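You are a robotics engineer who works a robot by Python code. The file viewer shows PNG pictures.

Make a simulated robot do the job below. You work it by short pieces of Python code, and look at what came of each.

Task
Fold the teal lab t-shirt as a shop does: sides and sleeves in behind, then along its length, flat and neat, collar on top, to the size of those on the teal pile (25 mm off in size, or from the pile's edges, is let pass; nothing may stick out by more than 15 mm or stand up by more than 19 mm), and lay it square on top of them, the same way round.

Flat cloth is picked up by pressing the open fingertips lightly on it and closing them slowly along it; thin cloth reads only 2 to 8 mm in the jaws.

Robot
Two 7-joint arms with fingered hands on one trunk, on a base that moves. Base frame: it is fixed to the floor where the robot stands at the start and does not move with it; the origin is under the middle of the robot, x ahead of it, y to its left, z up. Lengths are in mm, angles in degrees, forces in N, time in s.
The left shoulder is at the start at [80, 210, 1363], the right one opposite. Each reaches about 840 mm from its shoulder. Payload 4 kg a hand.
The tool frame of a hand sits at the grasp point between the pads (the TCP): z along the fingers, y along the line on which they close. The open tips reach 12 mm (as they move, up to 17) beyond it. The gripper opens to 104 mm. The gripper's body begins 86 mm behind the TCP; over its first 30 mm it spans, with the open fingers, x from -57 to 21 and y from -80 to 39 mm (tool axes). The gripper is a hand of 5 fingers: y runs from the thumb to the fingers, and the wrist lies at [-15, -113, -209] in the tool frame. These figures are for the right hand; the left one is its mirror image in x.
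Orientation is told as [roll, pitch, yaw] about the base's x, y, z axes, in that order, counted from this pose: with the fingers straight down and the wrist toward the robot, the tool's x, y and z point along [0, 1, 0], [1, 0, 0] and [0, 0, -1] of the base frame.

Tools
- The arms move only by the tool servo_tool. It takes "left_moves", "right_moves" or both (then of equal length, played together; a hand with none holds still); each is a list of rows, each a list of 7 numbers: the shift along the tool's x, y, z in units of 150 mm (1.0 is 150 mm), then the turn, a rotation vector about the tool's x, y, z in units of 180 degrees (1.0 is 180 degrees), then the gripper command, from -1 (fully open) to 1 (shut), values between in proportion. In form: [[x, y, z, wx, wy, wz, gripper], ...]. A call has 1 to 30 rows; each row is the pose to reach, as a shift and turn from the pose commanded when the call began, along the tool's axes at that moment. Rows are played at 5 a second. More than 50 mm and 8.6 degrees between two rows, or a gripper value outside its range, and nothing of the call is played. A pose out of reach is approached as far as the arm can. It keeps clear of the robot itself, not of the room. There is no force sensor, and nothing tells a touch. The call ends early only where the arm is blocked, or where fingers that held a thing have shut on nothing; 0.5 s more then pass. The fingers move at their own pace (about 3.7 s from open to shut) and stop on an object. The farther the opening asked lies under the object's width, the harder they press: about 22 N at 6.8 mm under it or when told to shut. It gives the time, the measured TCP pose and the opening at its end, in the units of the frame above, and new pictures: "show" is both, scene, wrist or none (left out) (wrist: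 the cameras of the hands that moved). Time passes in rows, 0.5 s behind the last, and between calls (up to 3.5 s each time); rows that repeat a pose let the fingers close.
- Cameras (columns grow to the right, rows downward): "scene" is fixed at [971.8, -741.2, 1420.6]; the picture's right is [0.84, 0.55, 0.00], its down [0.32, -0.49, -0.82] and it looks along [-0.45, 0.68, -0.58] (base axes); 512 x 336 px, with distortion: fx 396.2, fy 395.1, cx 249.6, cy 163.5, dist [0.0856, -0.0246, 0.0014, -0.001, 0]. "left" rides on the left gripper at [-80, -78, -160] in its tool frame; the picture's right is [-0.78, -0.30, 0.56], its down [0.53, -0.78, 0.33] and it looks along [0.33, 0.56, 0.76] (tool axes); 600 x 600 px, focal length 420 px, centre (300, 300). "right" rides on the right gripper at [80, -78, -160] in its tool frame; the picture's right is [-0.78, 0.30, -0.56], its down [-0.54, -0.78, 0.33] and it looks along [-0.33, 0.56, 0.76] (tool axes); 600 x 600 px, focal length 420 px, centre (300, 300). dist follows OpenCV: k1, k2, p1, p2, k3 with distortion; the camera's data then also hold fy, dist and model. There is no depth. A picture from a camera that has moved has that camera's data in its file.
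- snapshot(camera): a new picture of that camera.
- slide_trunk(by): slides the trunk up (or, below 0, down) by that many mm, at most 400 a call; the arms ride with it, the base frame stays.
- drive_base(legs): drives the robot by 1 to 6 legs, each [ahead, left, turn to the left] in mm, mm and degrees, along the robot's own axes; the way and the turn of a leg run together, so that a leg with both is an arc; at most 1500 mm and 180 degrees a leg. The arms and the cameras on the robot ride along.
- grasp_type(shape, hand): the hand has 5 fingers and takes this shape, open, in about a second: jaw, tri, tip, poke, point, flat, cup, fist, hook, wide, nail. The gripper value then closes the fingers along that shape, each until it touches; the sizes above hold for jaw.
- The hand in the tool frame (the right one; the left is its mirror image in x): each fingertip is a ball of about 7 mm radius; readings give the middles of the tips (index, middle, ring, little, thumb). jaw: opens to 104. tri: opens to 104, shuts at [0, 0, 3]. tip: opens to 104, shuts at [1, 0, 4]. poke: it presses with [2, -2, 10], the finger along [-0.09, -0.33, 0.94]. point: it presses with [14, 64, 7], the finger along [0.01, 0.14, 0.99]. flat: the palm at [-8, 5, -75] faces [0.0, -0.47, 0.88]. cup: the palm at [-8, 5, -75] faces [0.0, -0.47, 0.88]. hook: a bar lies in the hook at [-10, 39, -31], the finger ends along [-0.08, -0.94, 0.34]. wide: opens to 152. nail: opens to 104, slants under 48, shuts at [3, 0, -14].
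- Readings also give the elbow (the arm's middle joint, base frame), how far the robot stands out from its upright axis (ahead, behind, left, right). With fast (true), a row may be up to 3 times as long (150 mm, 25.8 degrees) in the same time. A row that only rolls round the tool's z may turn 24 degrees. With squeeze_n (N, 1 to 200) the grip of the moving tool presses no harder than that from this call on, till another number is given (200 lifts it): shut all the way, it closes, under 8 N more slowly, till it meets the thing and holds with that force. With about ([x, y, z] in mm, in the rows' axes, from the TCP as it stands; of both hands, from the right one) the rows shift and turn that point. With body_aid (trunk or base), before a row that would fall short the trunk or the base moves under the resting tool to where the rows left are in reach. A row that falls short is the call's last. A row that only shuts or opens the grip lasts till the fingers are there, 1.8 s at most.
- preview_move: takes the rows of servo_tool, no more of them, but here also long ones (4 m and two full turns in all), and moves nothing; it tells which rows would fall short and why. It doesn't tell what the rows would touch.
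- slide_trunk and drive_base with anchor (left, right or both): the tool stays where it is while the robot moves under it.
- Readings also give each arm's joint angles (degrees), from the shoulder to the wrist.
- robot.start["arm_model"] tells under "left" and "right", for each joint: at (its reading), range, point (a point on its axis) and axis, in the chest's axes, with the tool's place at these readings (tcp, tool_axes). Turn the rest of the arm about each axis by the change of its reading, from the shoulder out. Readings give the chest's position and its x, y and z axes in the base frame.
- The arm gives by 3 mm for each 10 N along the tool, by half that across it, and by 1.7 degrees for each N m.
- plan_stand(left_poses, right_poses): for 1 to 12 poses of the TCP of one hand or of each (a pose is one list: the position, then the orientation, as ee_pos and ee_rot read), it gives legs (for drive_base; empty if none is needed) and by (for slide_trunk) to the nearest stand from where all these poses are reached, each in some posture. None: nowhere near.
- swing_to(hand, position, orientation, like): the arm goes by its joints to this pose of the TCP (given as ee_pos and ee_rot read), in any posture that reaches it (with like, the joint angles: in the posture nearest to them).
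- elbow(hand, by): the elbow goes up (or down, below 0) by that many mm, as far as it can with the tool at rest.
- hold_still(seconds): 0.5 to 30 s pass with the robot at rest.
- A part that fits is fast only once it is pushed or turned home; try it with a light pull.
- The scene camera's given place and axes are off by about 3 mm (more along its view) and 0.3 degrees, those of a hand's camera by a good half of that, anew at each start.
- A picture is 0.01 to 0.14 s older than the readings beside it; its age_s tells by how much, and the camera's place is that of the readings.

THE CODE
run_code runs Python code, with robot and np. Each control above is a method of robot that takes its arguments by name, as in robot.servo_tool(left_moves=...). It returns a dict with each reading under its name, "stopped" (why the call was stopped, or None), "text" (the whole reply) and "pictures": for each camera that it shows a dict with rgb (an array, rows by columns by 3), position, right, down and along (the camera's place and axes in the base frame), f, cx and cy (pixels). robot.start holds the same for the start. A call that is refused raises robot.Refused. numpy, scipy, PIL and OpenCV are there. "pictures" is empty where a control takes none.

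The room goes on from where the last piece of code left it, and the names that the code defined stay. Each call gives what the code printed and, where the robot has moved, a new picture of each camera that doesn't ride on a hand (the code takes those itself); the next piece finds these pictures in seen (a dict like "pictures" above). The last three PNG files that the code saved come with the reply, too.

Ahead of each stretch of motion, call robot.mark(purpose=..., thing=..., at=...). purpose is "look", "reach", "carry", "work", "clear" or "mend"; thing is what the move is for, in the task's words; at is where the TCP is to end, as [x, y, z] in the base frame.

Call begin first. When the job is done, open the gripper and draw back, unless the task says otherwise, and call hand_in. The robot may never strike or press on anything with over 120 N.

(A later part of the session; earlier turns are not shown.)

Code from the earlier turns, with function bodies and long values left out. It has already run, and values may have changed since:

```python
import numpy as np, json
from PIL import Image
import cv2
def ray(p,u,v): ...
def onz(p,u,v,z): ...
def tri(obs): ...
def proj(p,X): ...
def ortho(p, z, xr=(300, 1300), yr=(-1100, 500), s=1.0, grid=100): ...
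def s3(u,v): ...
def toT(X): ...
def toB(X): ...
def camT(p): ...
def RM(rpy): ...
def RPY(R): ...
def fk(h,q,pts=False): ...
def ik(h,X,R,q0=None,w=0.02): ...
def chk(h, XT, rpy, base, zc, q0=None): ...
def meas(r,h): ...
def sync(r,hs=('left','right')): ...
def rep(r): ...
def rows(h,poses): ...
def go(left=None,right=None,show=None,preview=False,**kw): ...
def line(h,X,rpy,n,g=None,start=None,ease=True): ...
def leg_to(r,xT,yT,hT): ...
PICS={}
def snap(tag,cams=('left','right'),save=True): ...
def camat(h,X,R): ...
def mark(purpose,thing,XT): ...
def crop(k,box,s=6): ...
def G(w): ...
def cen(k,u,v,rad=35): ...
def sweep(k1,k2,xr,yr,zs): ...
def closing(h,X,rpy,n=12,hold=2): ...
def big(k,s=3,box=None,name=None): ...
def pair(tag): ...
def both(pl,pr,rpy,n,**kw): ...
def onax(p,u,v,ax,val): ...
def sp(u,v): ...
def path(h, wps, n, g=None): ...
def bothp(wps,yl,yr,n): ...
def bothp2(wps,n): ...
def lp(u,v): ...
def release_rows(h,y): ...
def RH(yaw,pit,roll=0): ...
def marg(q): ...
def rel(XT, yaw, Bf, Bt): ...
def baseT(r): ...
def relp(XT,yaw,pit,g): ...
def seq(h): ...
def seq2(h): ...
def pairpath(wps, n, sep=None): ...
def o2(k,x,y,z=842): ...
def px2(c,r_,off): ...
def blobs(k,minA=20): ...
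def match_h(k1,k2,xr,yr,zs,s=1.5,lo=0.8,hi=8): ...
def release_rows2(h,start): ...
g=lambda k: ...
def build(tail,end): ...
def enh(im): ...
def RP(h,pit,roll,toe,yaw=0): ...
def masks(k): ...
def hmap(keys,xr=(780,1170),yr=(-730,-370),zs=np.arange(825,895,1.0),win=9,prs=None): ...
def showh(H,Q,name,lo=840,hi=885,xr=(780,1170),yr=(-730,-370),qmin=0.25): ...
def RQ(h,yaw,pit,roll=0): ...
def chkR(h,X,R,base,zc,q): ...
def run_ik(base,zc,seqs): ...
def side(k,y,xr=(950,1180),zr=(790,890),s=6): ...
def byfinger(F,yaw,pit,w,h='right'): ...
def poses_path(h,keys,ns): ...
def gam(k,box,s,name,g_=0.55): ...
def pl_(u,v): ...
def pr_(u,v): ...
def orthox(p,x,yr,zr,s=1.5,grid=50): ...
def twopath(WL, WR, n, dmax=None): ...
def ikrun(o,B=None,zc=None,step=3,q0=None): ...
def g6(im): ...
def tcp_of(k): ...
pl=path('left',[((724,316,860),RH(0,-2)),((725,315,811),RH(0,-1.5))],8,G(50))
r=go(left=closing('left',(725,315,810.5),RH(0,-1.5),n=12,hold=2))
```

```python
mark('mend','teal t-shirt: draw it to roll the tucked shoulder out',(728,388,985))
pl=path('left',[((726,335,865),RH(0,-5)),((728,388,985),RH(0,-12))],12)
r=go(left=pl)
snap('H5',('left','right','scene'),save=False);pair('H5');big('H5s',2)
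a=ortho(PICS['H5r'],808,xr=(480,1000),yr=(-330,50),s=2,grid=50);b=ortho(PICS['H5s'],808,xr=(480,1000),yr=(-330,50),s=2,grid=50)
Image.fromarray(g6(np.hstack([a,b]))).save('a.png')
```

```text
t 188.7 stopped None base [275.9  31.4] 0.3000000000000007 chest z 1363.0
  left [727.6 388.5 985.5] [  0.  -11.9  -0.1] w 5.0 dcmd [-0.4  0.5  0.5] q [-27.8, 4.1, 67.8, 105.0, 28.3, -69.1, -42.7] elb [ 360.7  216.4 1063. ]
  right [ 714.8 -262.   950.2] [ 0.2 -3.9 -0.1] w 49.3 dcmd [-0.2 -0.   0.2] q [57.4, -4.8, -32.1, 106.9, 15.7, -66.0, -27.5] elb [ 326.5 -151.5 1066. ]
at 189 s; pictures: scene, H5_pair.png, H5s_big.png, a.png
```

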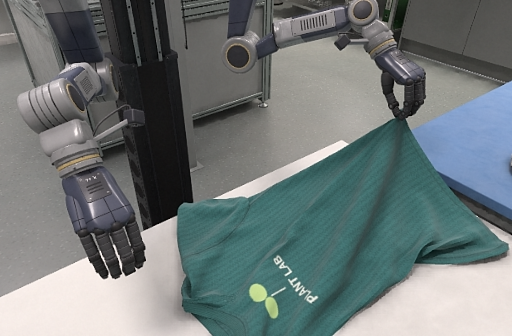

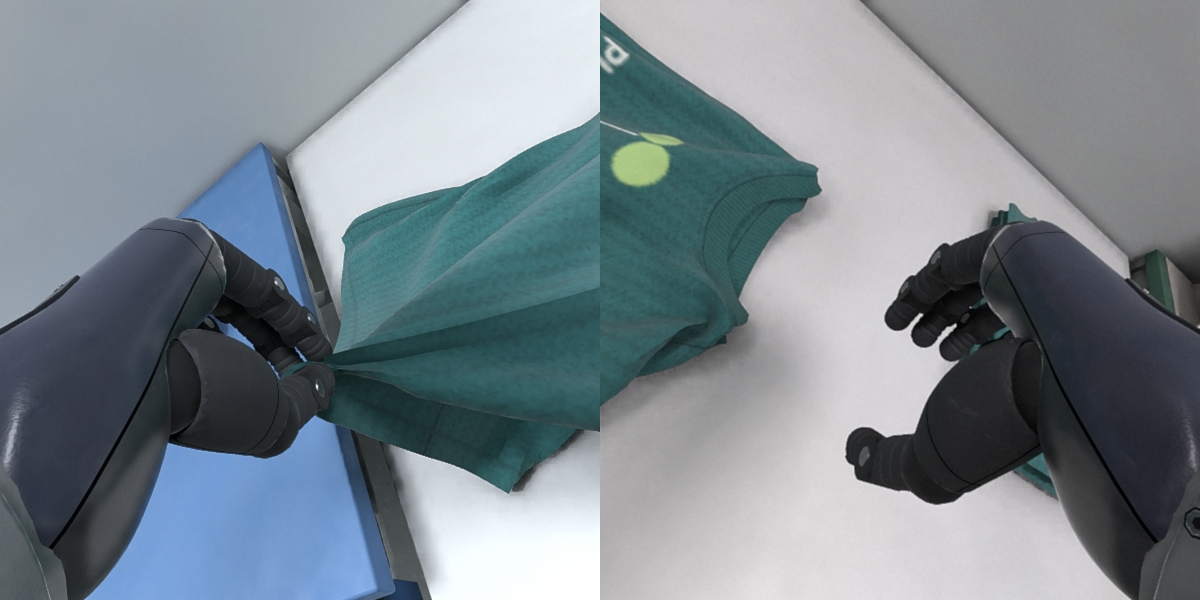

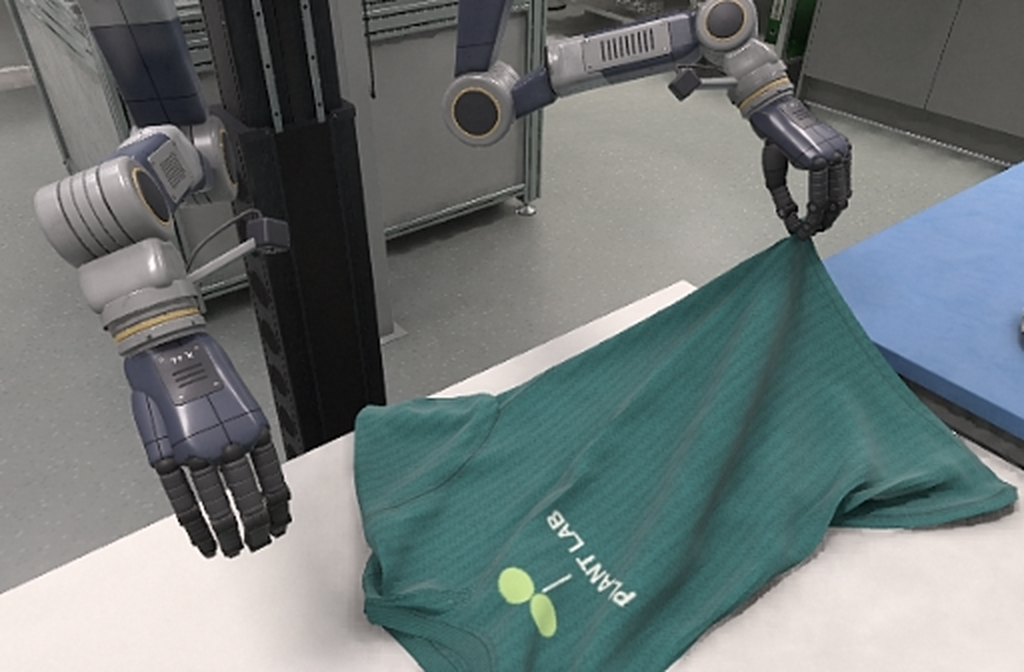

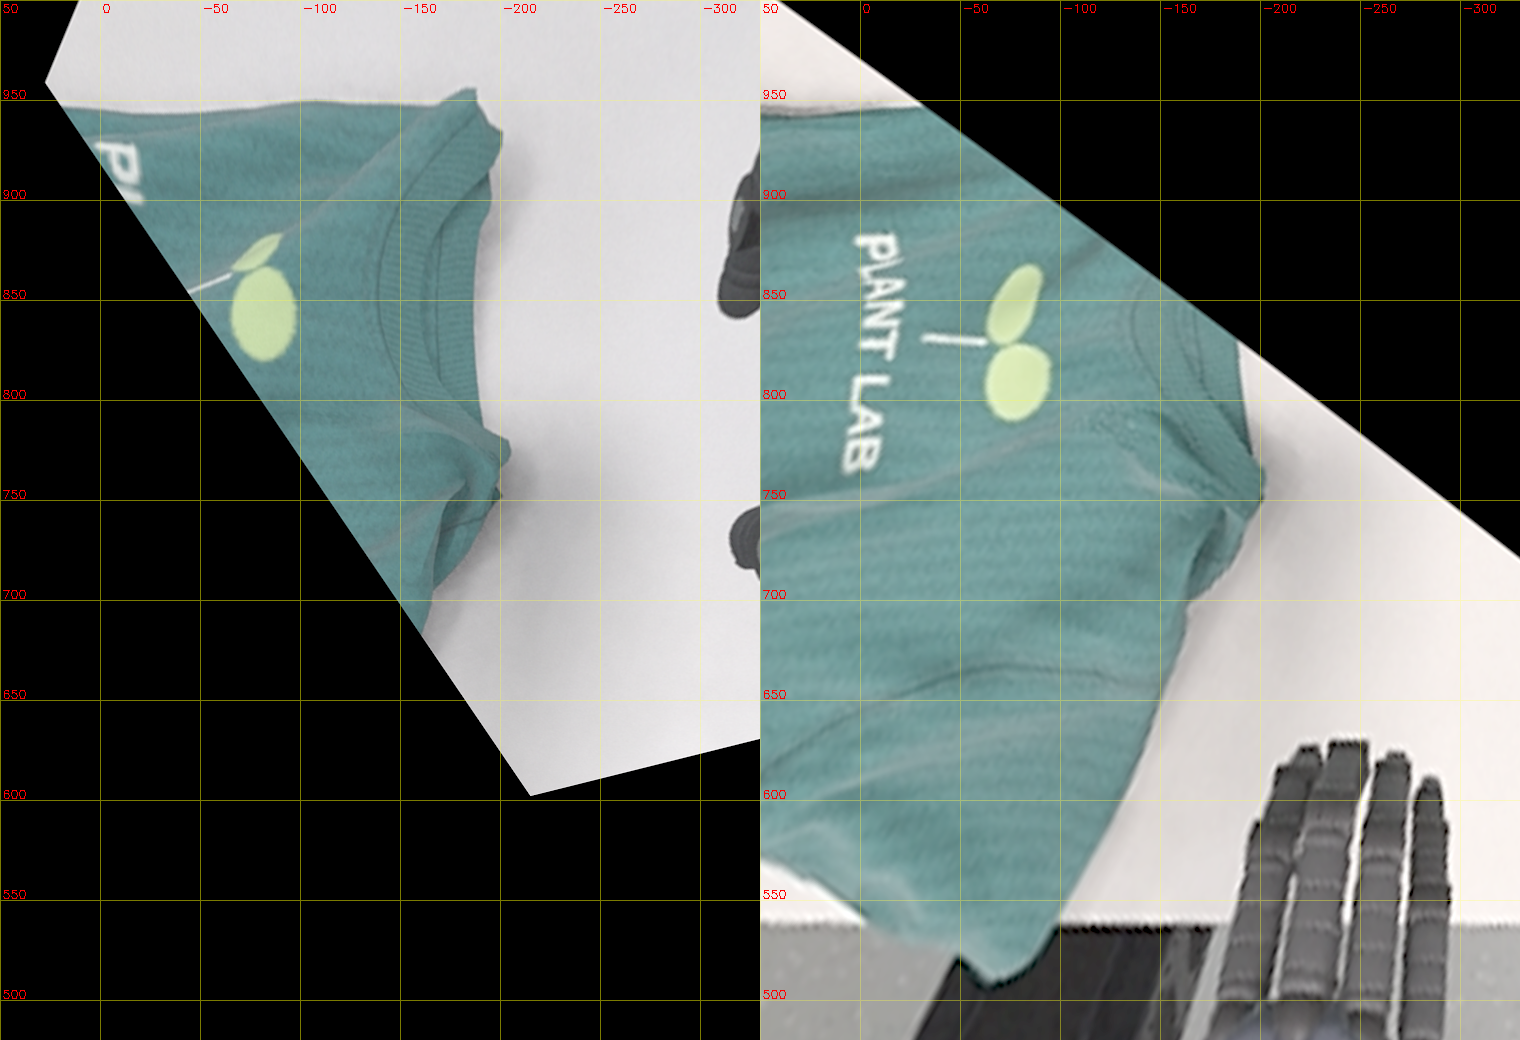

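```python
mark('mend','teal t-shirt: draw it to roll the tucked shoulder out',(730,442,1022))
pl=path('left',[((730,442,1022),RH(0,-14))],7)
r=go(left=pl)
snap('H6',('left','right','scene'),save=False);pair('H6');big('H6s',2)
a=ortho(PICS['H6r'],808,xr=(480,1000),yr=(-280,100),s=2,grid=50);b=ortho(PICS['H6s'],808,xr=(480,1000),yr=(-280,100),s=2,grid=50)
Image.fromarray(g6(np.hstack([a,b]))).save('a.png')
```

```text
t 190.9 stopped None base [275.9  31.4] 0.3000000000000007 chest z 1363.6
  left [ 729.5  442.9 1022.2] [ -0.  -14.1  -0.2] w 5.0 dcmd [-0.5  0.9  0.2] q [-9.3, 21.1, 67.9, 102.3, 24.4, -83.9, -59.1] elb [ 454.4  204.8 1081. ]
  right [ 714.8 -261.8  950.2] [ 0.2 -3.9 -0.1] w 49.3 dcmd [-0.2  0.2  0.2] q [57.5, -4.9, -32.1, 106.9, 15.7, -65.9, -27.7] elb [ 326.2 -150.5 1066. ]
at 191 s; pictures: scene, H6_pair.png, H6s_big.png, a.png
```

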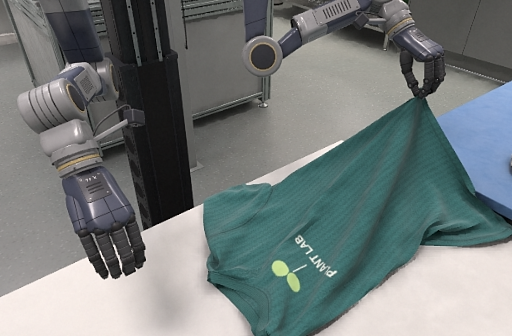

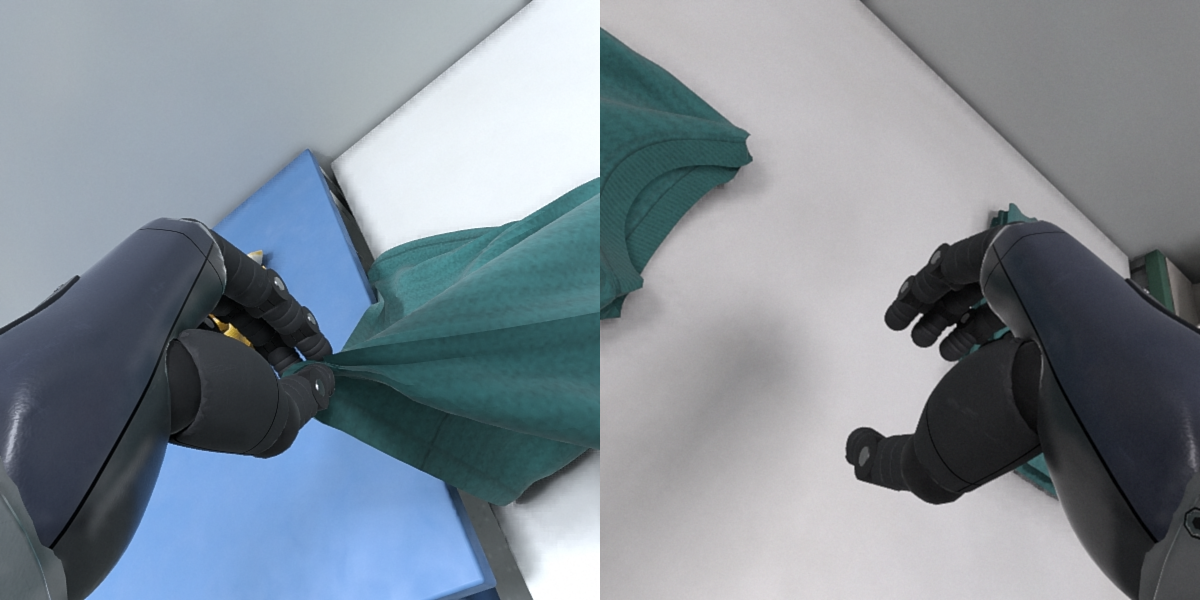

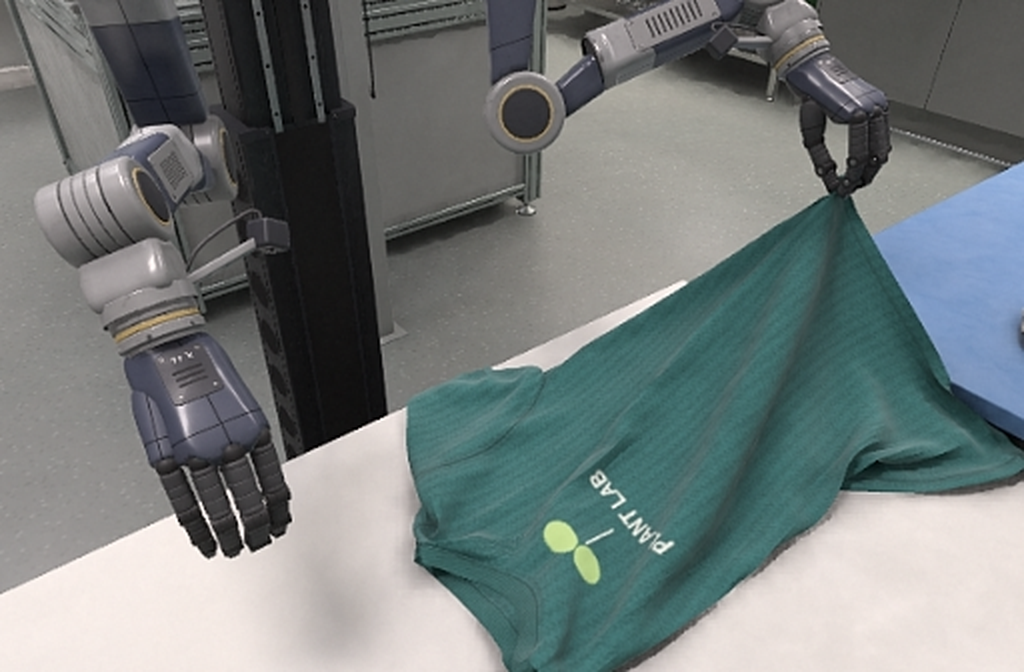

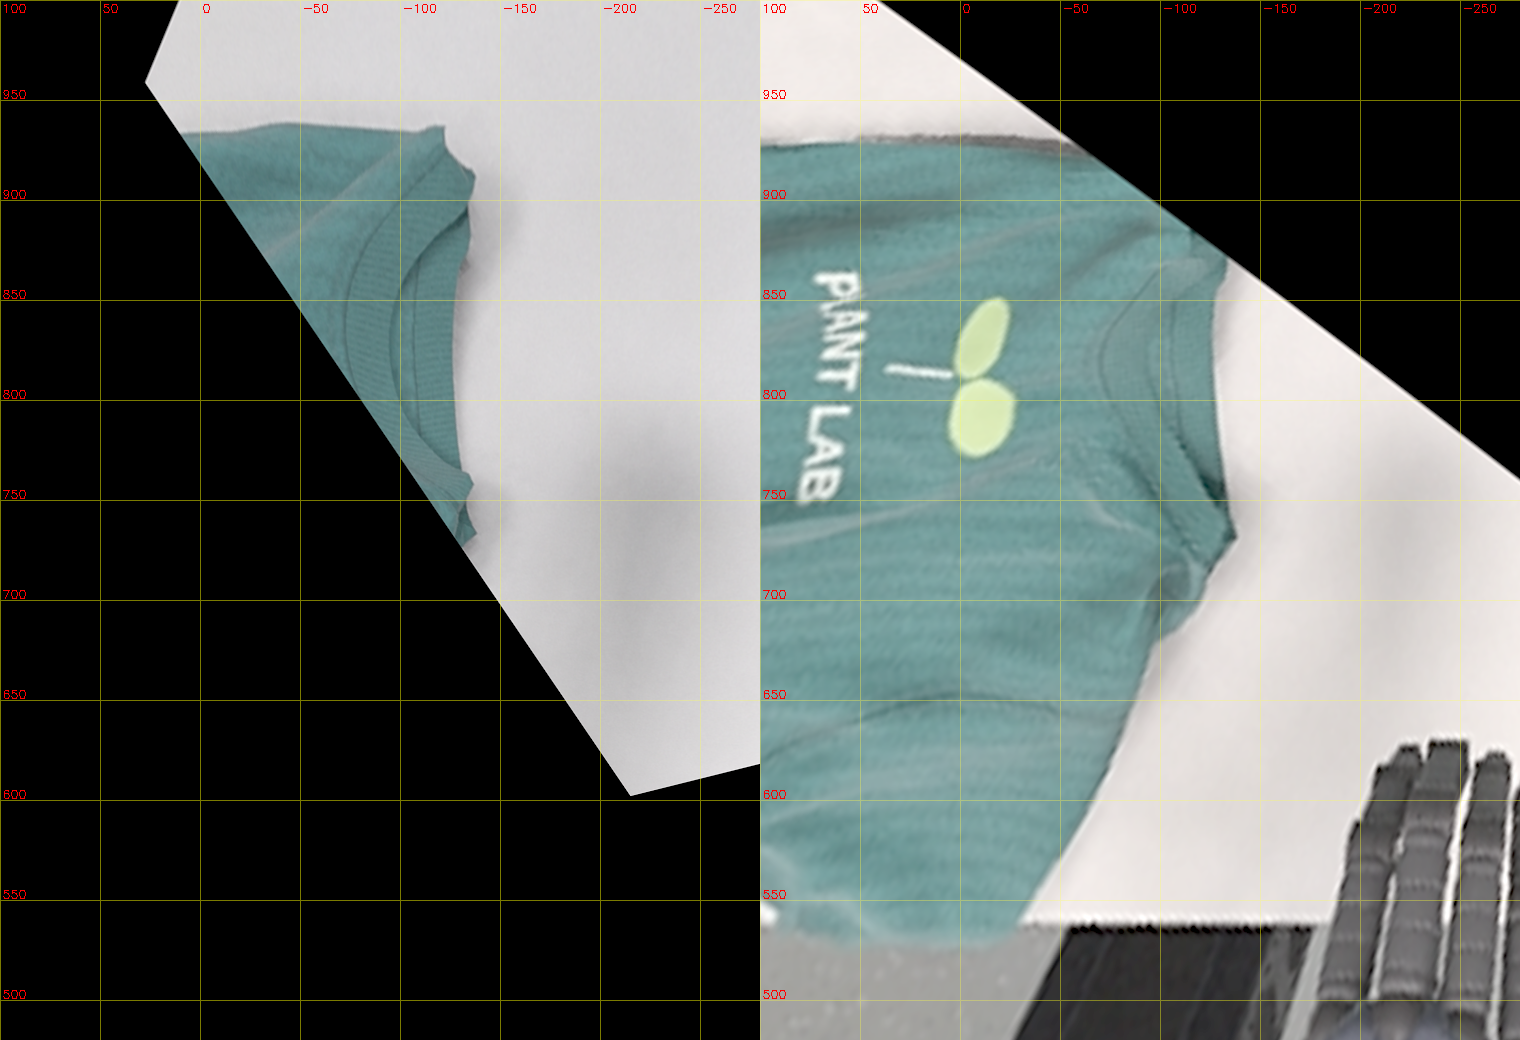

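```python
mark('reach','teal t-shirt: near fold line at the shoulder',(700,-85,812))
pr=path('right',[((708,-170,925),RH(0,-3)),((700,-125,880),RH(0,-2))],7,G(50))
r=go(right=pr)
snap('H7',('left','right','scene'),save=False);gam('H7r',(0,100,400,600),2.4,'b.png');gam('H7s',(170,150,330,336),6,'c.png')
gam('H7l',(280,200,600,540),3.3,'a.png')
```

```text
t 193.3 stopped None base [275.9  31.3] 0.3000000000000007 chest z 1363.6
  left [ 729.5  443.  1022.2] [  0.  -14.1  -0.1] w 5.0 dcmd [-0.5  1.   0.2] q [-9.3, 21.1, 67.9, 102.4, 24.3, -83.8, -59.0] elb [ 453.4  204.4 1081. ]
  right [ 699.6 -123.6  880.4] [ 0.1 -1.9 -0.1] w 49.3 dcmd [-0.4  1.4  0.4] q [48.0, -17.6, -44.2, 99.8, -8.4, -48.2, -5.7] elb [ 278.3 -112.6 1082. ]
at 193 s; pictures: scene, b.png, c.png, a.png
```

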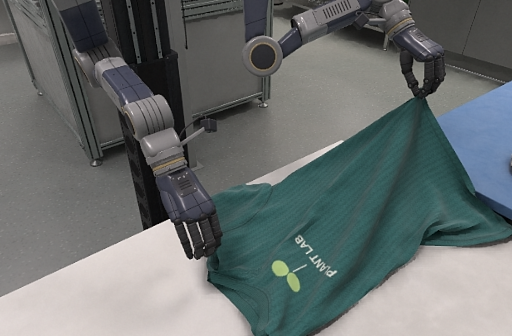

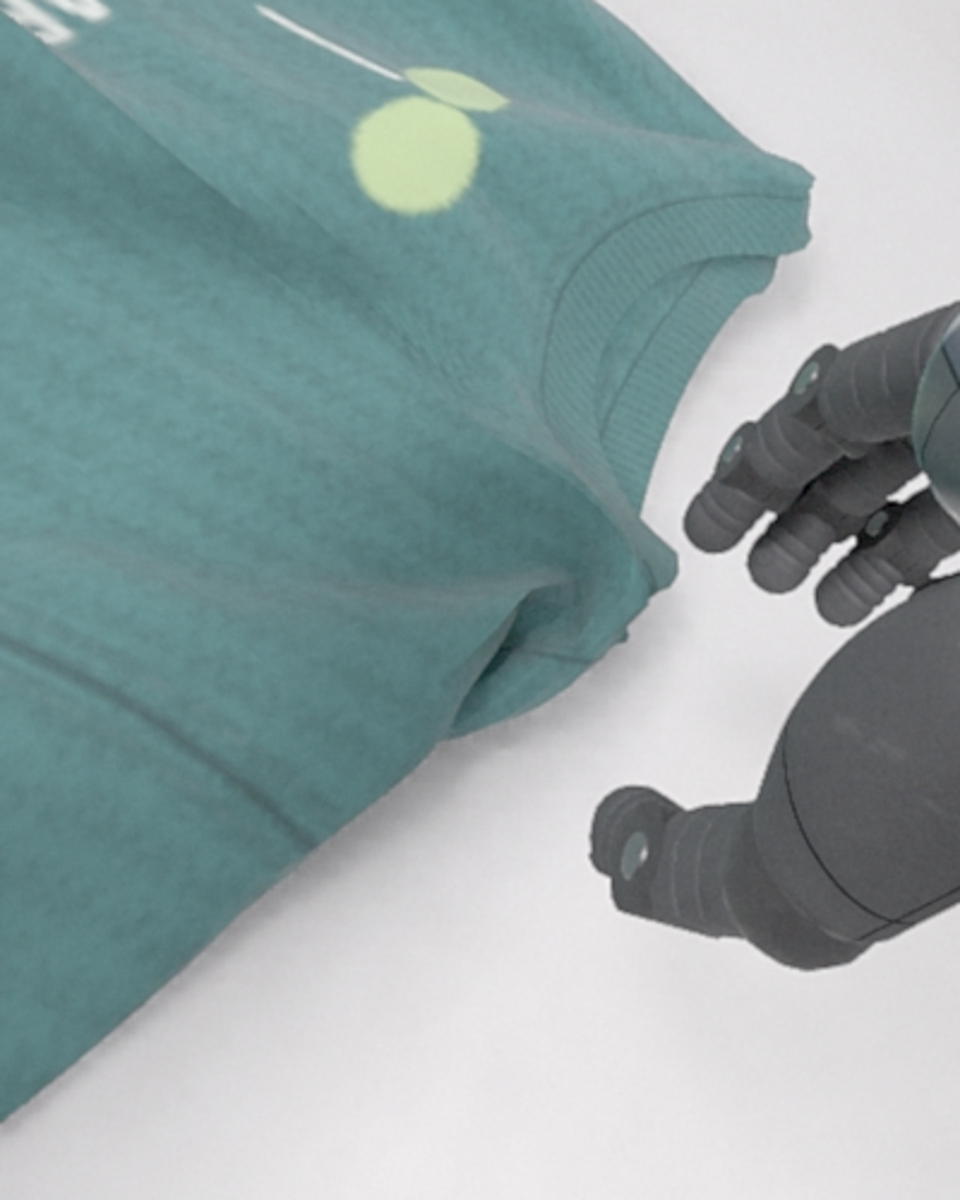

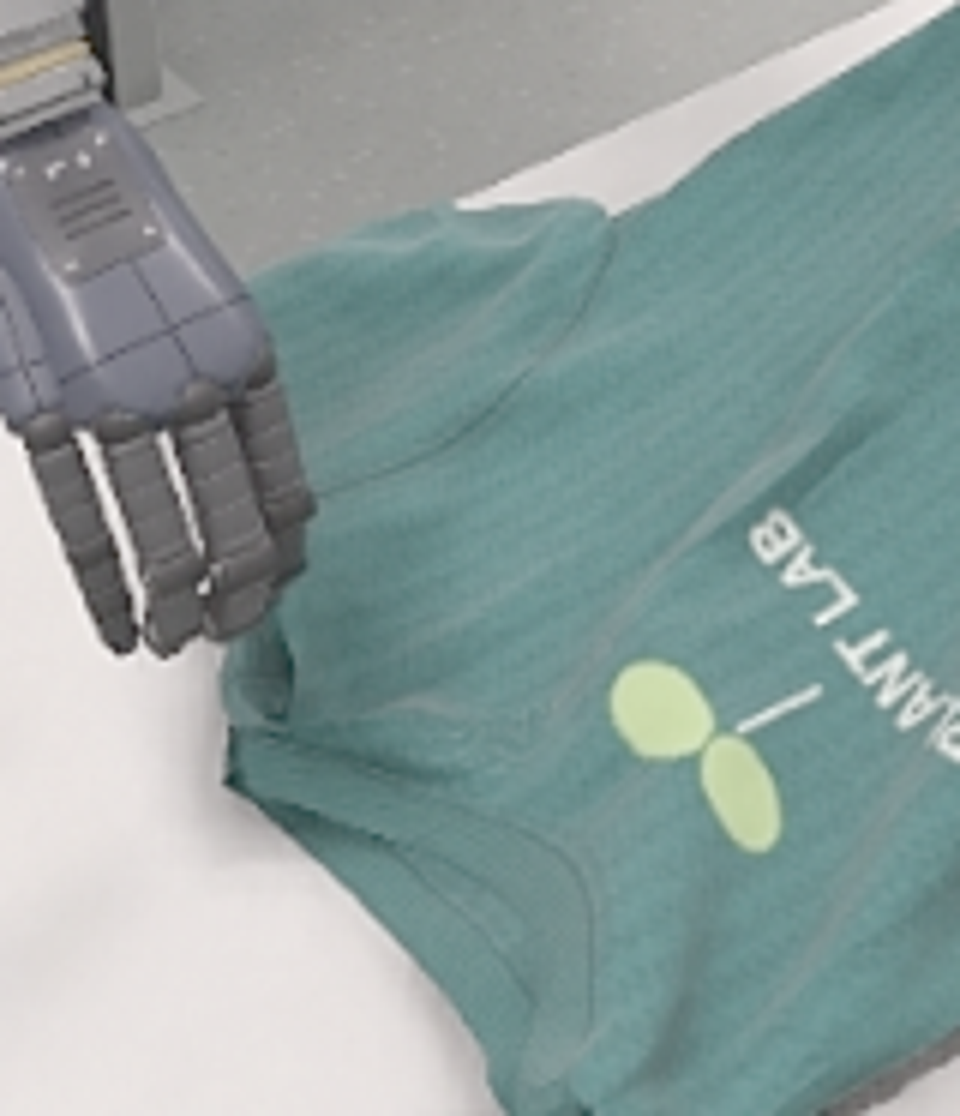

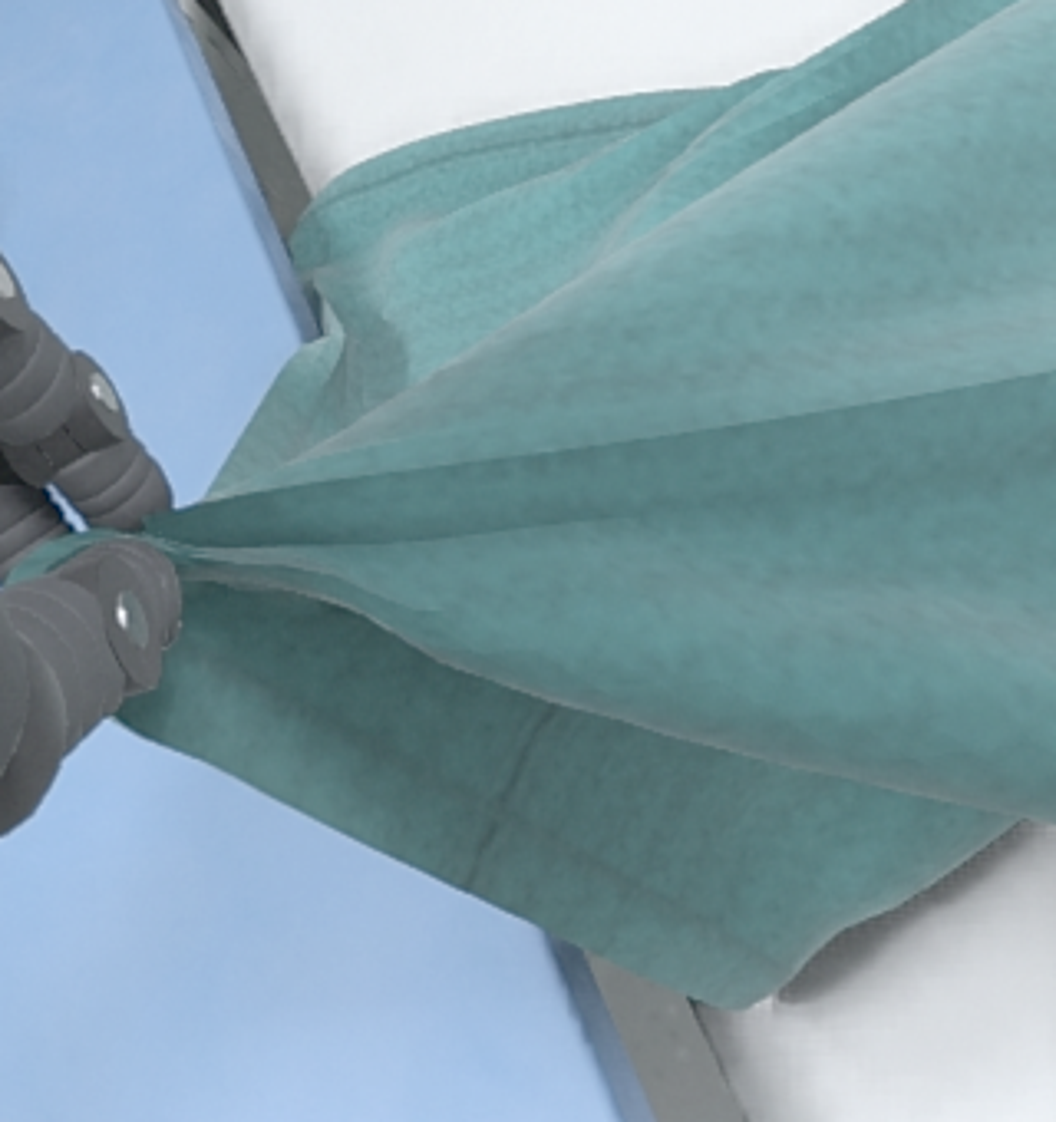

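```python
def grid(keys,nc,name,s=1.0,g_=0.6):
    ims=[]
    for k in keys:
        im=PICS[k]['rgb'];im=cv2.resize(im,(600,int(600*im.shape[0]/im.shape[1])),interpolation=cv2.INTER_CUBIC);pad=np.zeros((600,600,3),np.uint8);pad[:im.shape[0]]=im;pad=(255*(pad/255.)**g_).astype(np.uint8);cv2.putText(pad,k,(10,30),0,1,(255,0,0),2);ims.append(pad)
    while len(ims)%nc: ims.append(np.zeros_like(ims[0]))
    im=np.vstack([np.hstack(ims[i:i+nc]) for i in range(0,len(ims),nc)])
    Image.fromarray(cv2.resize(im,None,fx=s,fy=s,interpolation=cv2.INTER_AREA)).save(name)
grid(['er','fr','gr','hr','fs','gs'],3,'a.png')
grid(['el','fl','gl','hl','hs','is'],3,'b.png')
grid(['pl','pr','ps','ql','qr','qs'],3,'c.png')
```

```text
at 193 s; pictures: a.png, b.png, c.png
```

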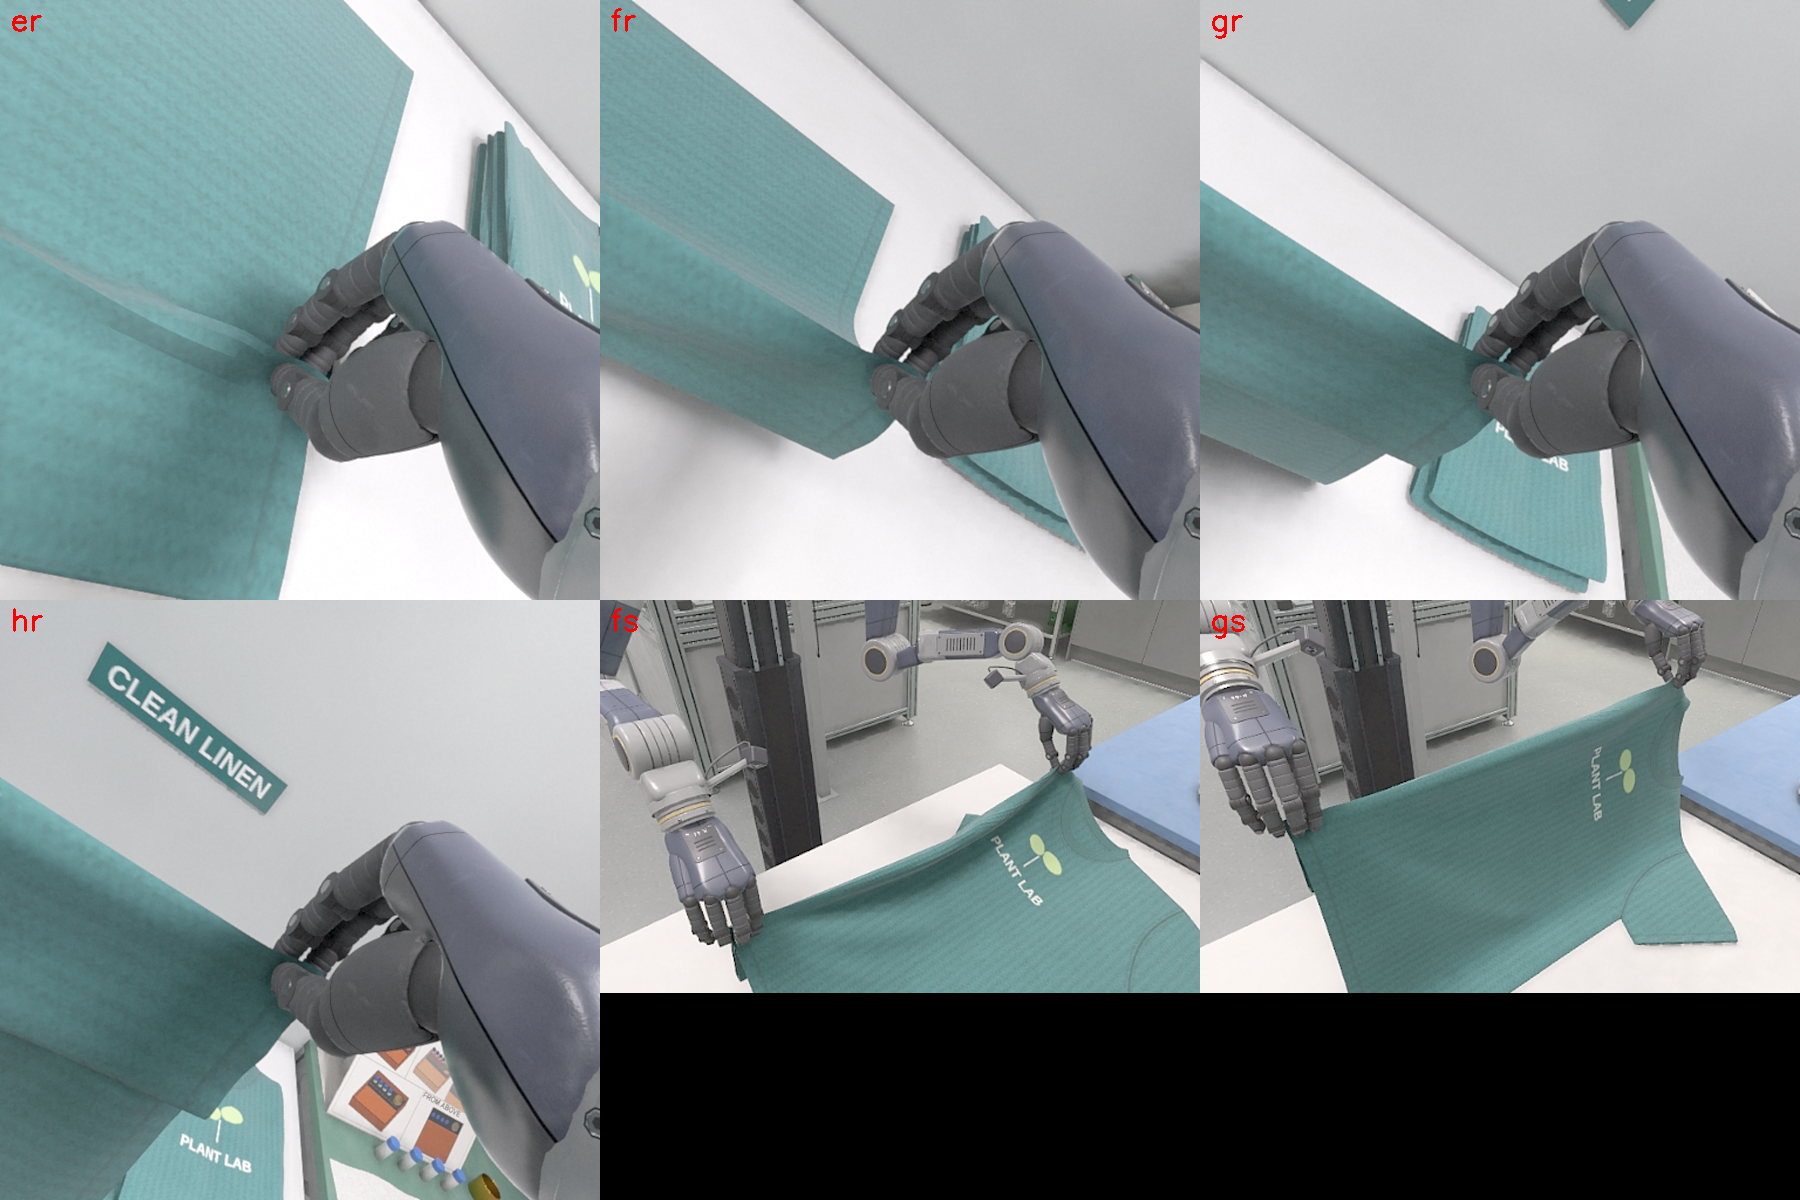

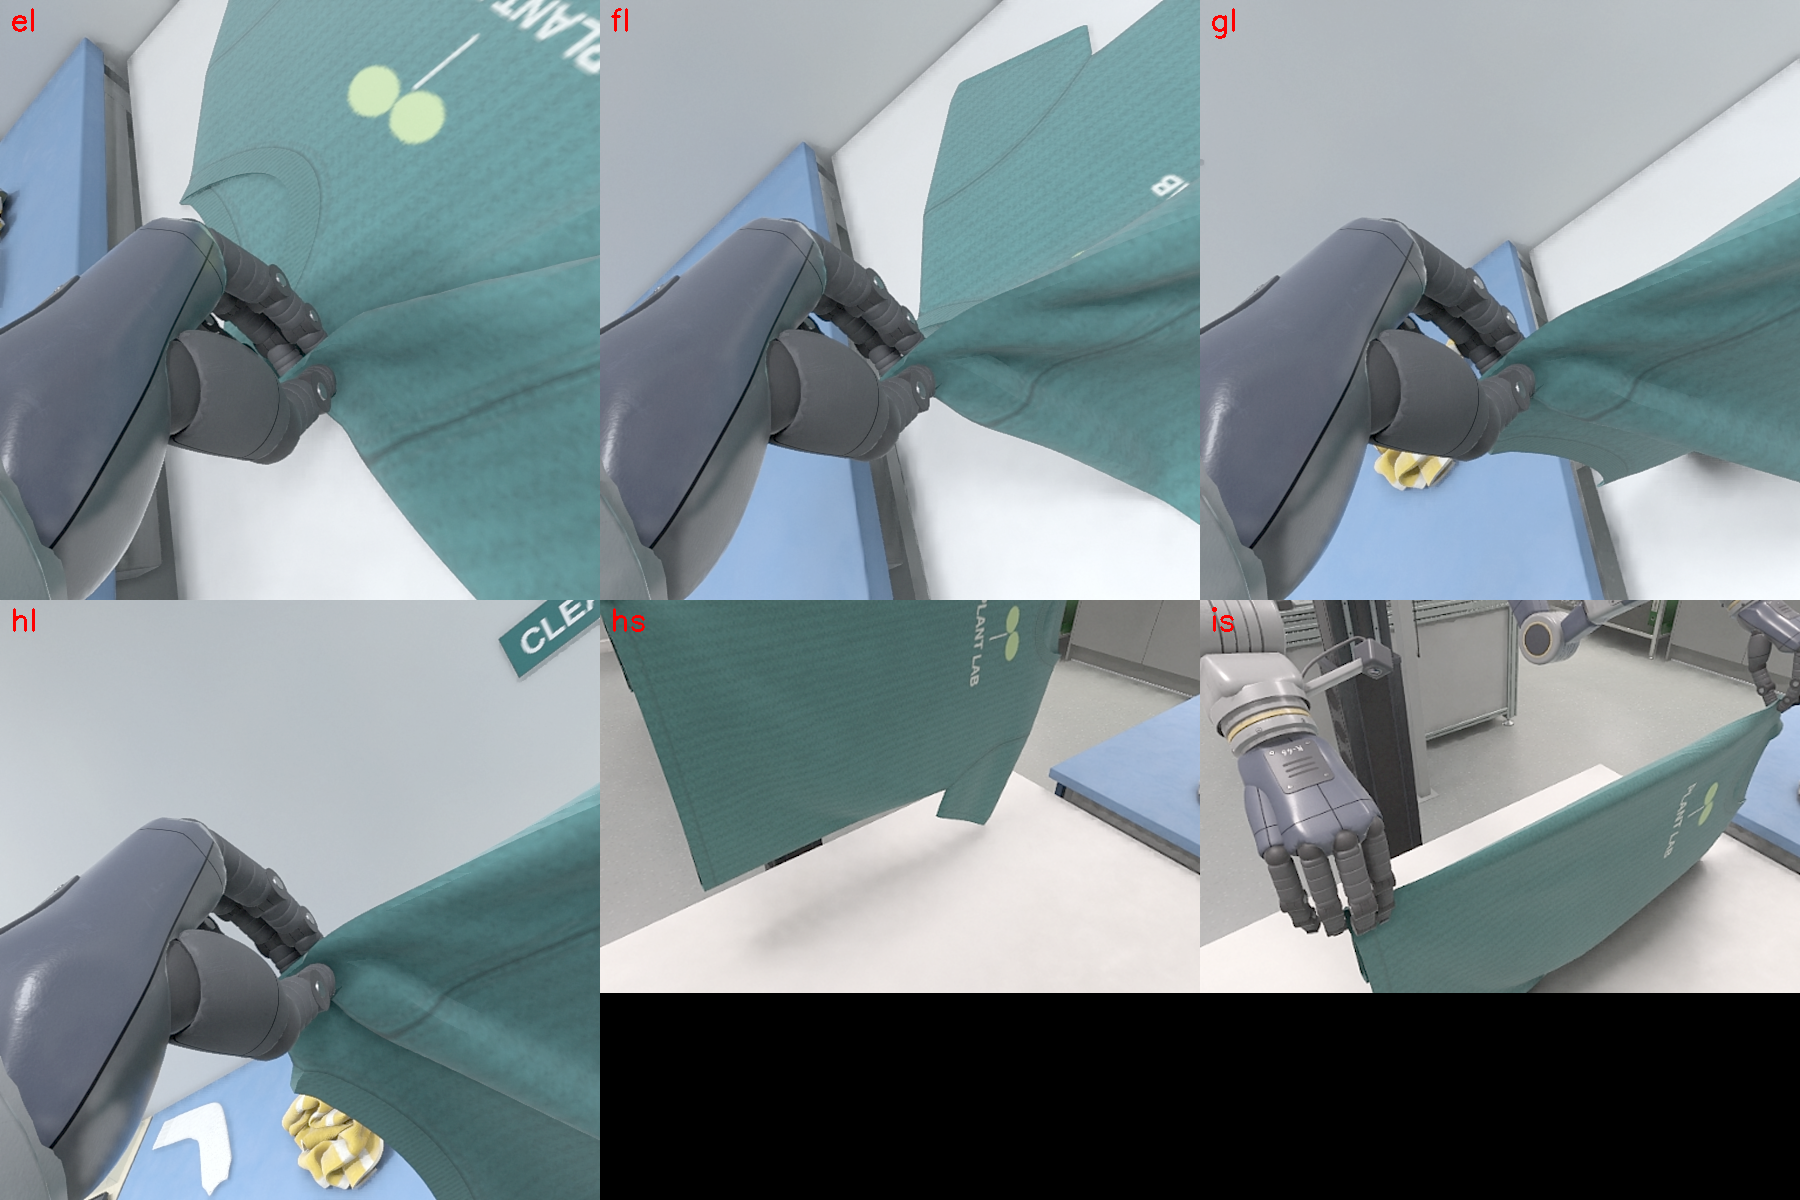

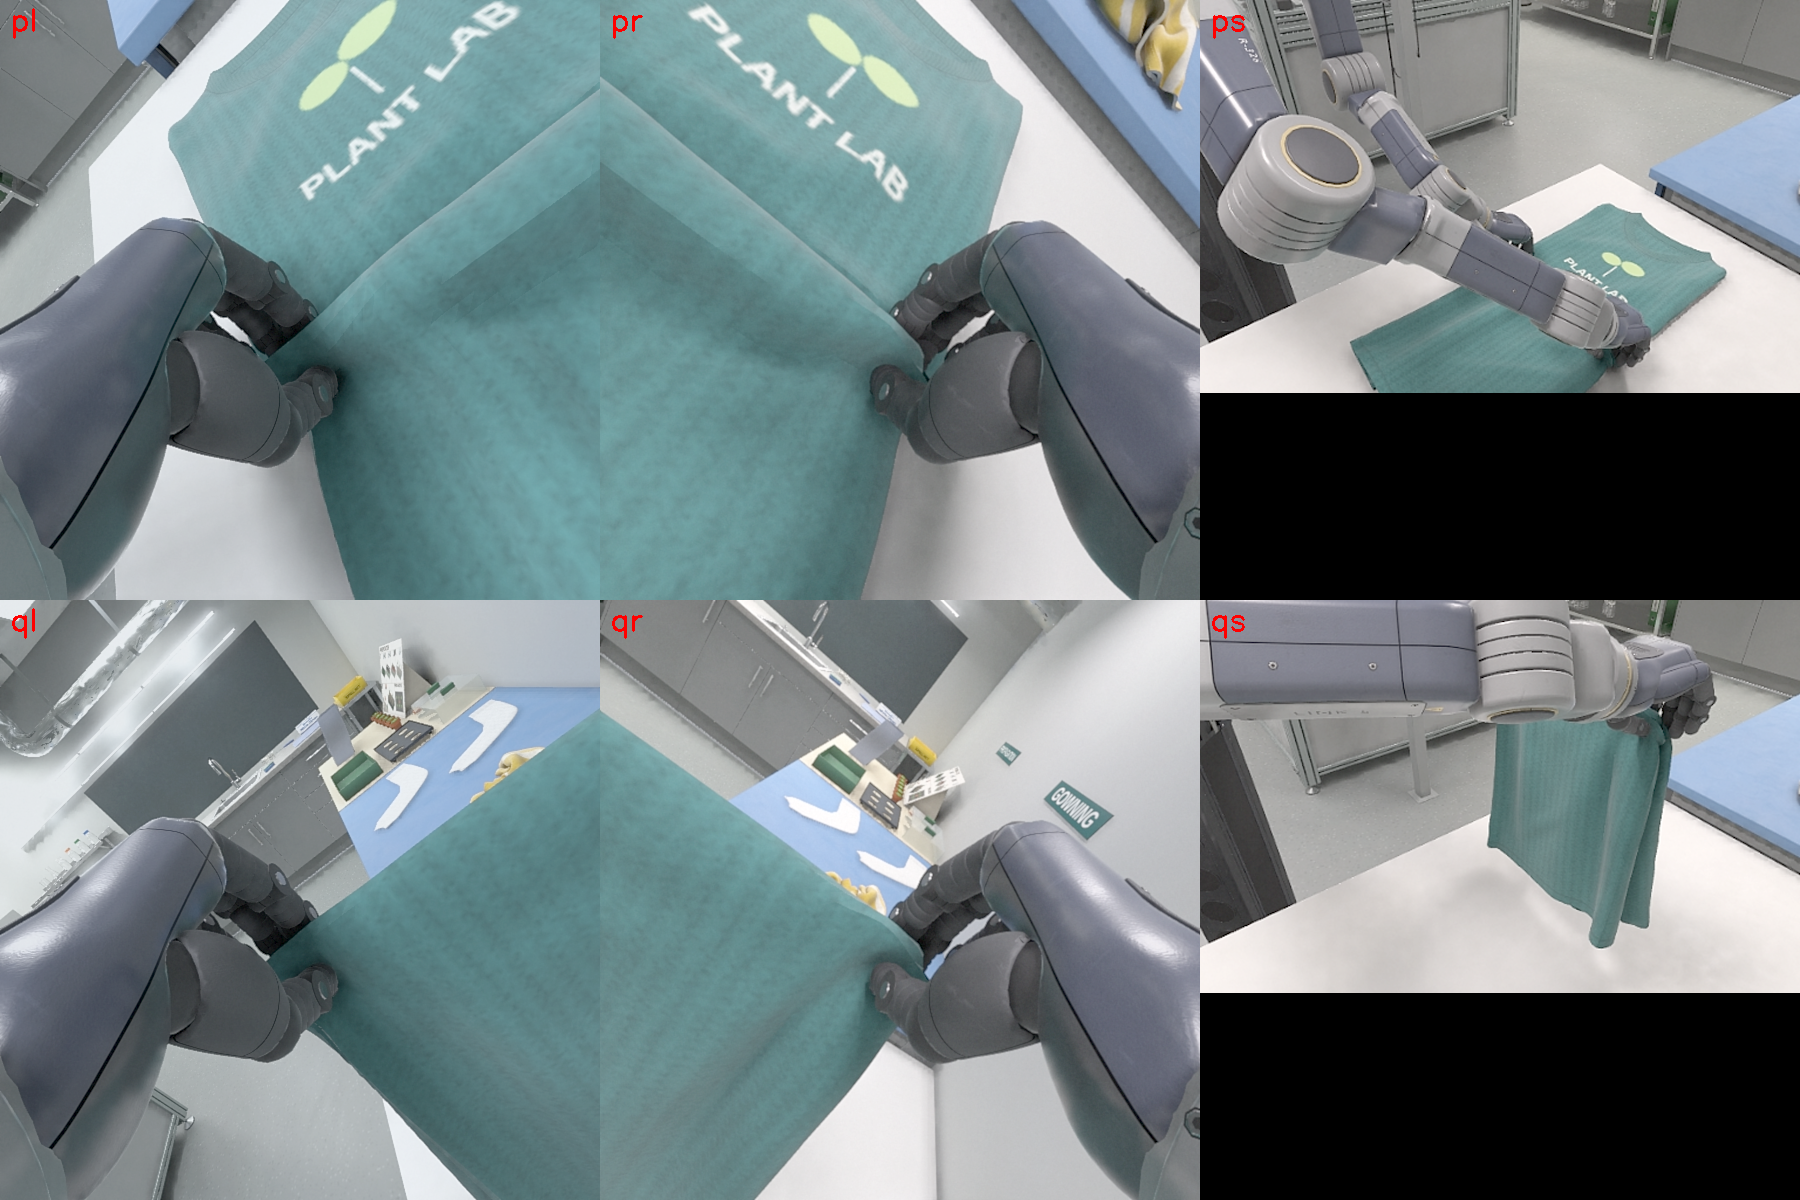

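```python
def tips(keys,nc,name,s=3):
    ims=[]
    for k in keys:
        im=PICS[k]['rgb']
        if k.endswith('r'): im=im[:,::-1]
        im=im[290:440,250:400];im=cv2.resize((255*(im/255.)**0.55).astype(np.uint8),None,fx=s,fy=s,interpolation=cv2.INTER_CUBIC);im=np.ascontiguousarray(im);cv2.putText(im,k,(10,30),0,1,(255,0,0),2);ims.append(im)
    while len(ims)%nc: ims.append(np.zeros_like(ims[0]))
    Image.fromarray(np.vstack([np.hstack(ims[i:i+nc]) for i in range(0,len(ims),nc)])).save(name)
tips(['er','fr','hr','jr','el','fl','hl','jl','H4l','H5l','G5l','G7l'],4,'a.png')
tips(['pl','ql','sl','ul','pr','qr','sr','ur'],4,'b.png')
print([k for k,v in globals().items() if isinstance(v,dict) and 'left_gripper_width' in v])
gam('qs',(220,60,440,336),4,'c.png')
```

```text
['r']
at 193 s; pictures: a.png, b.png, c.png
```

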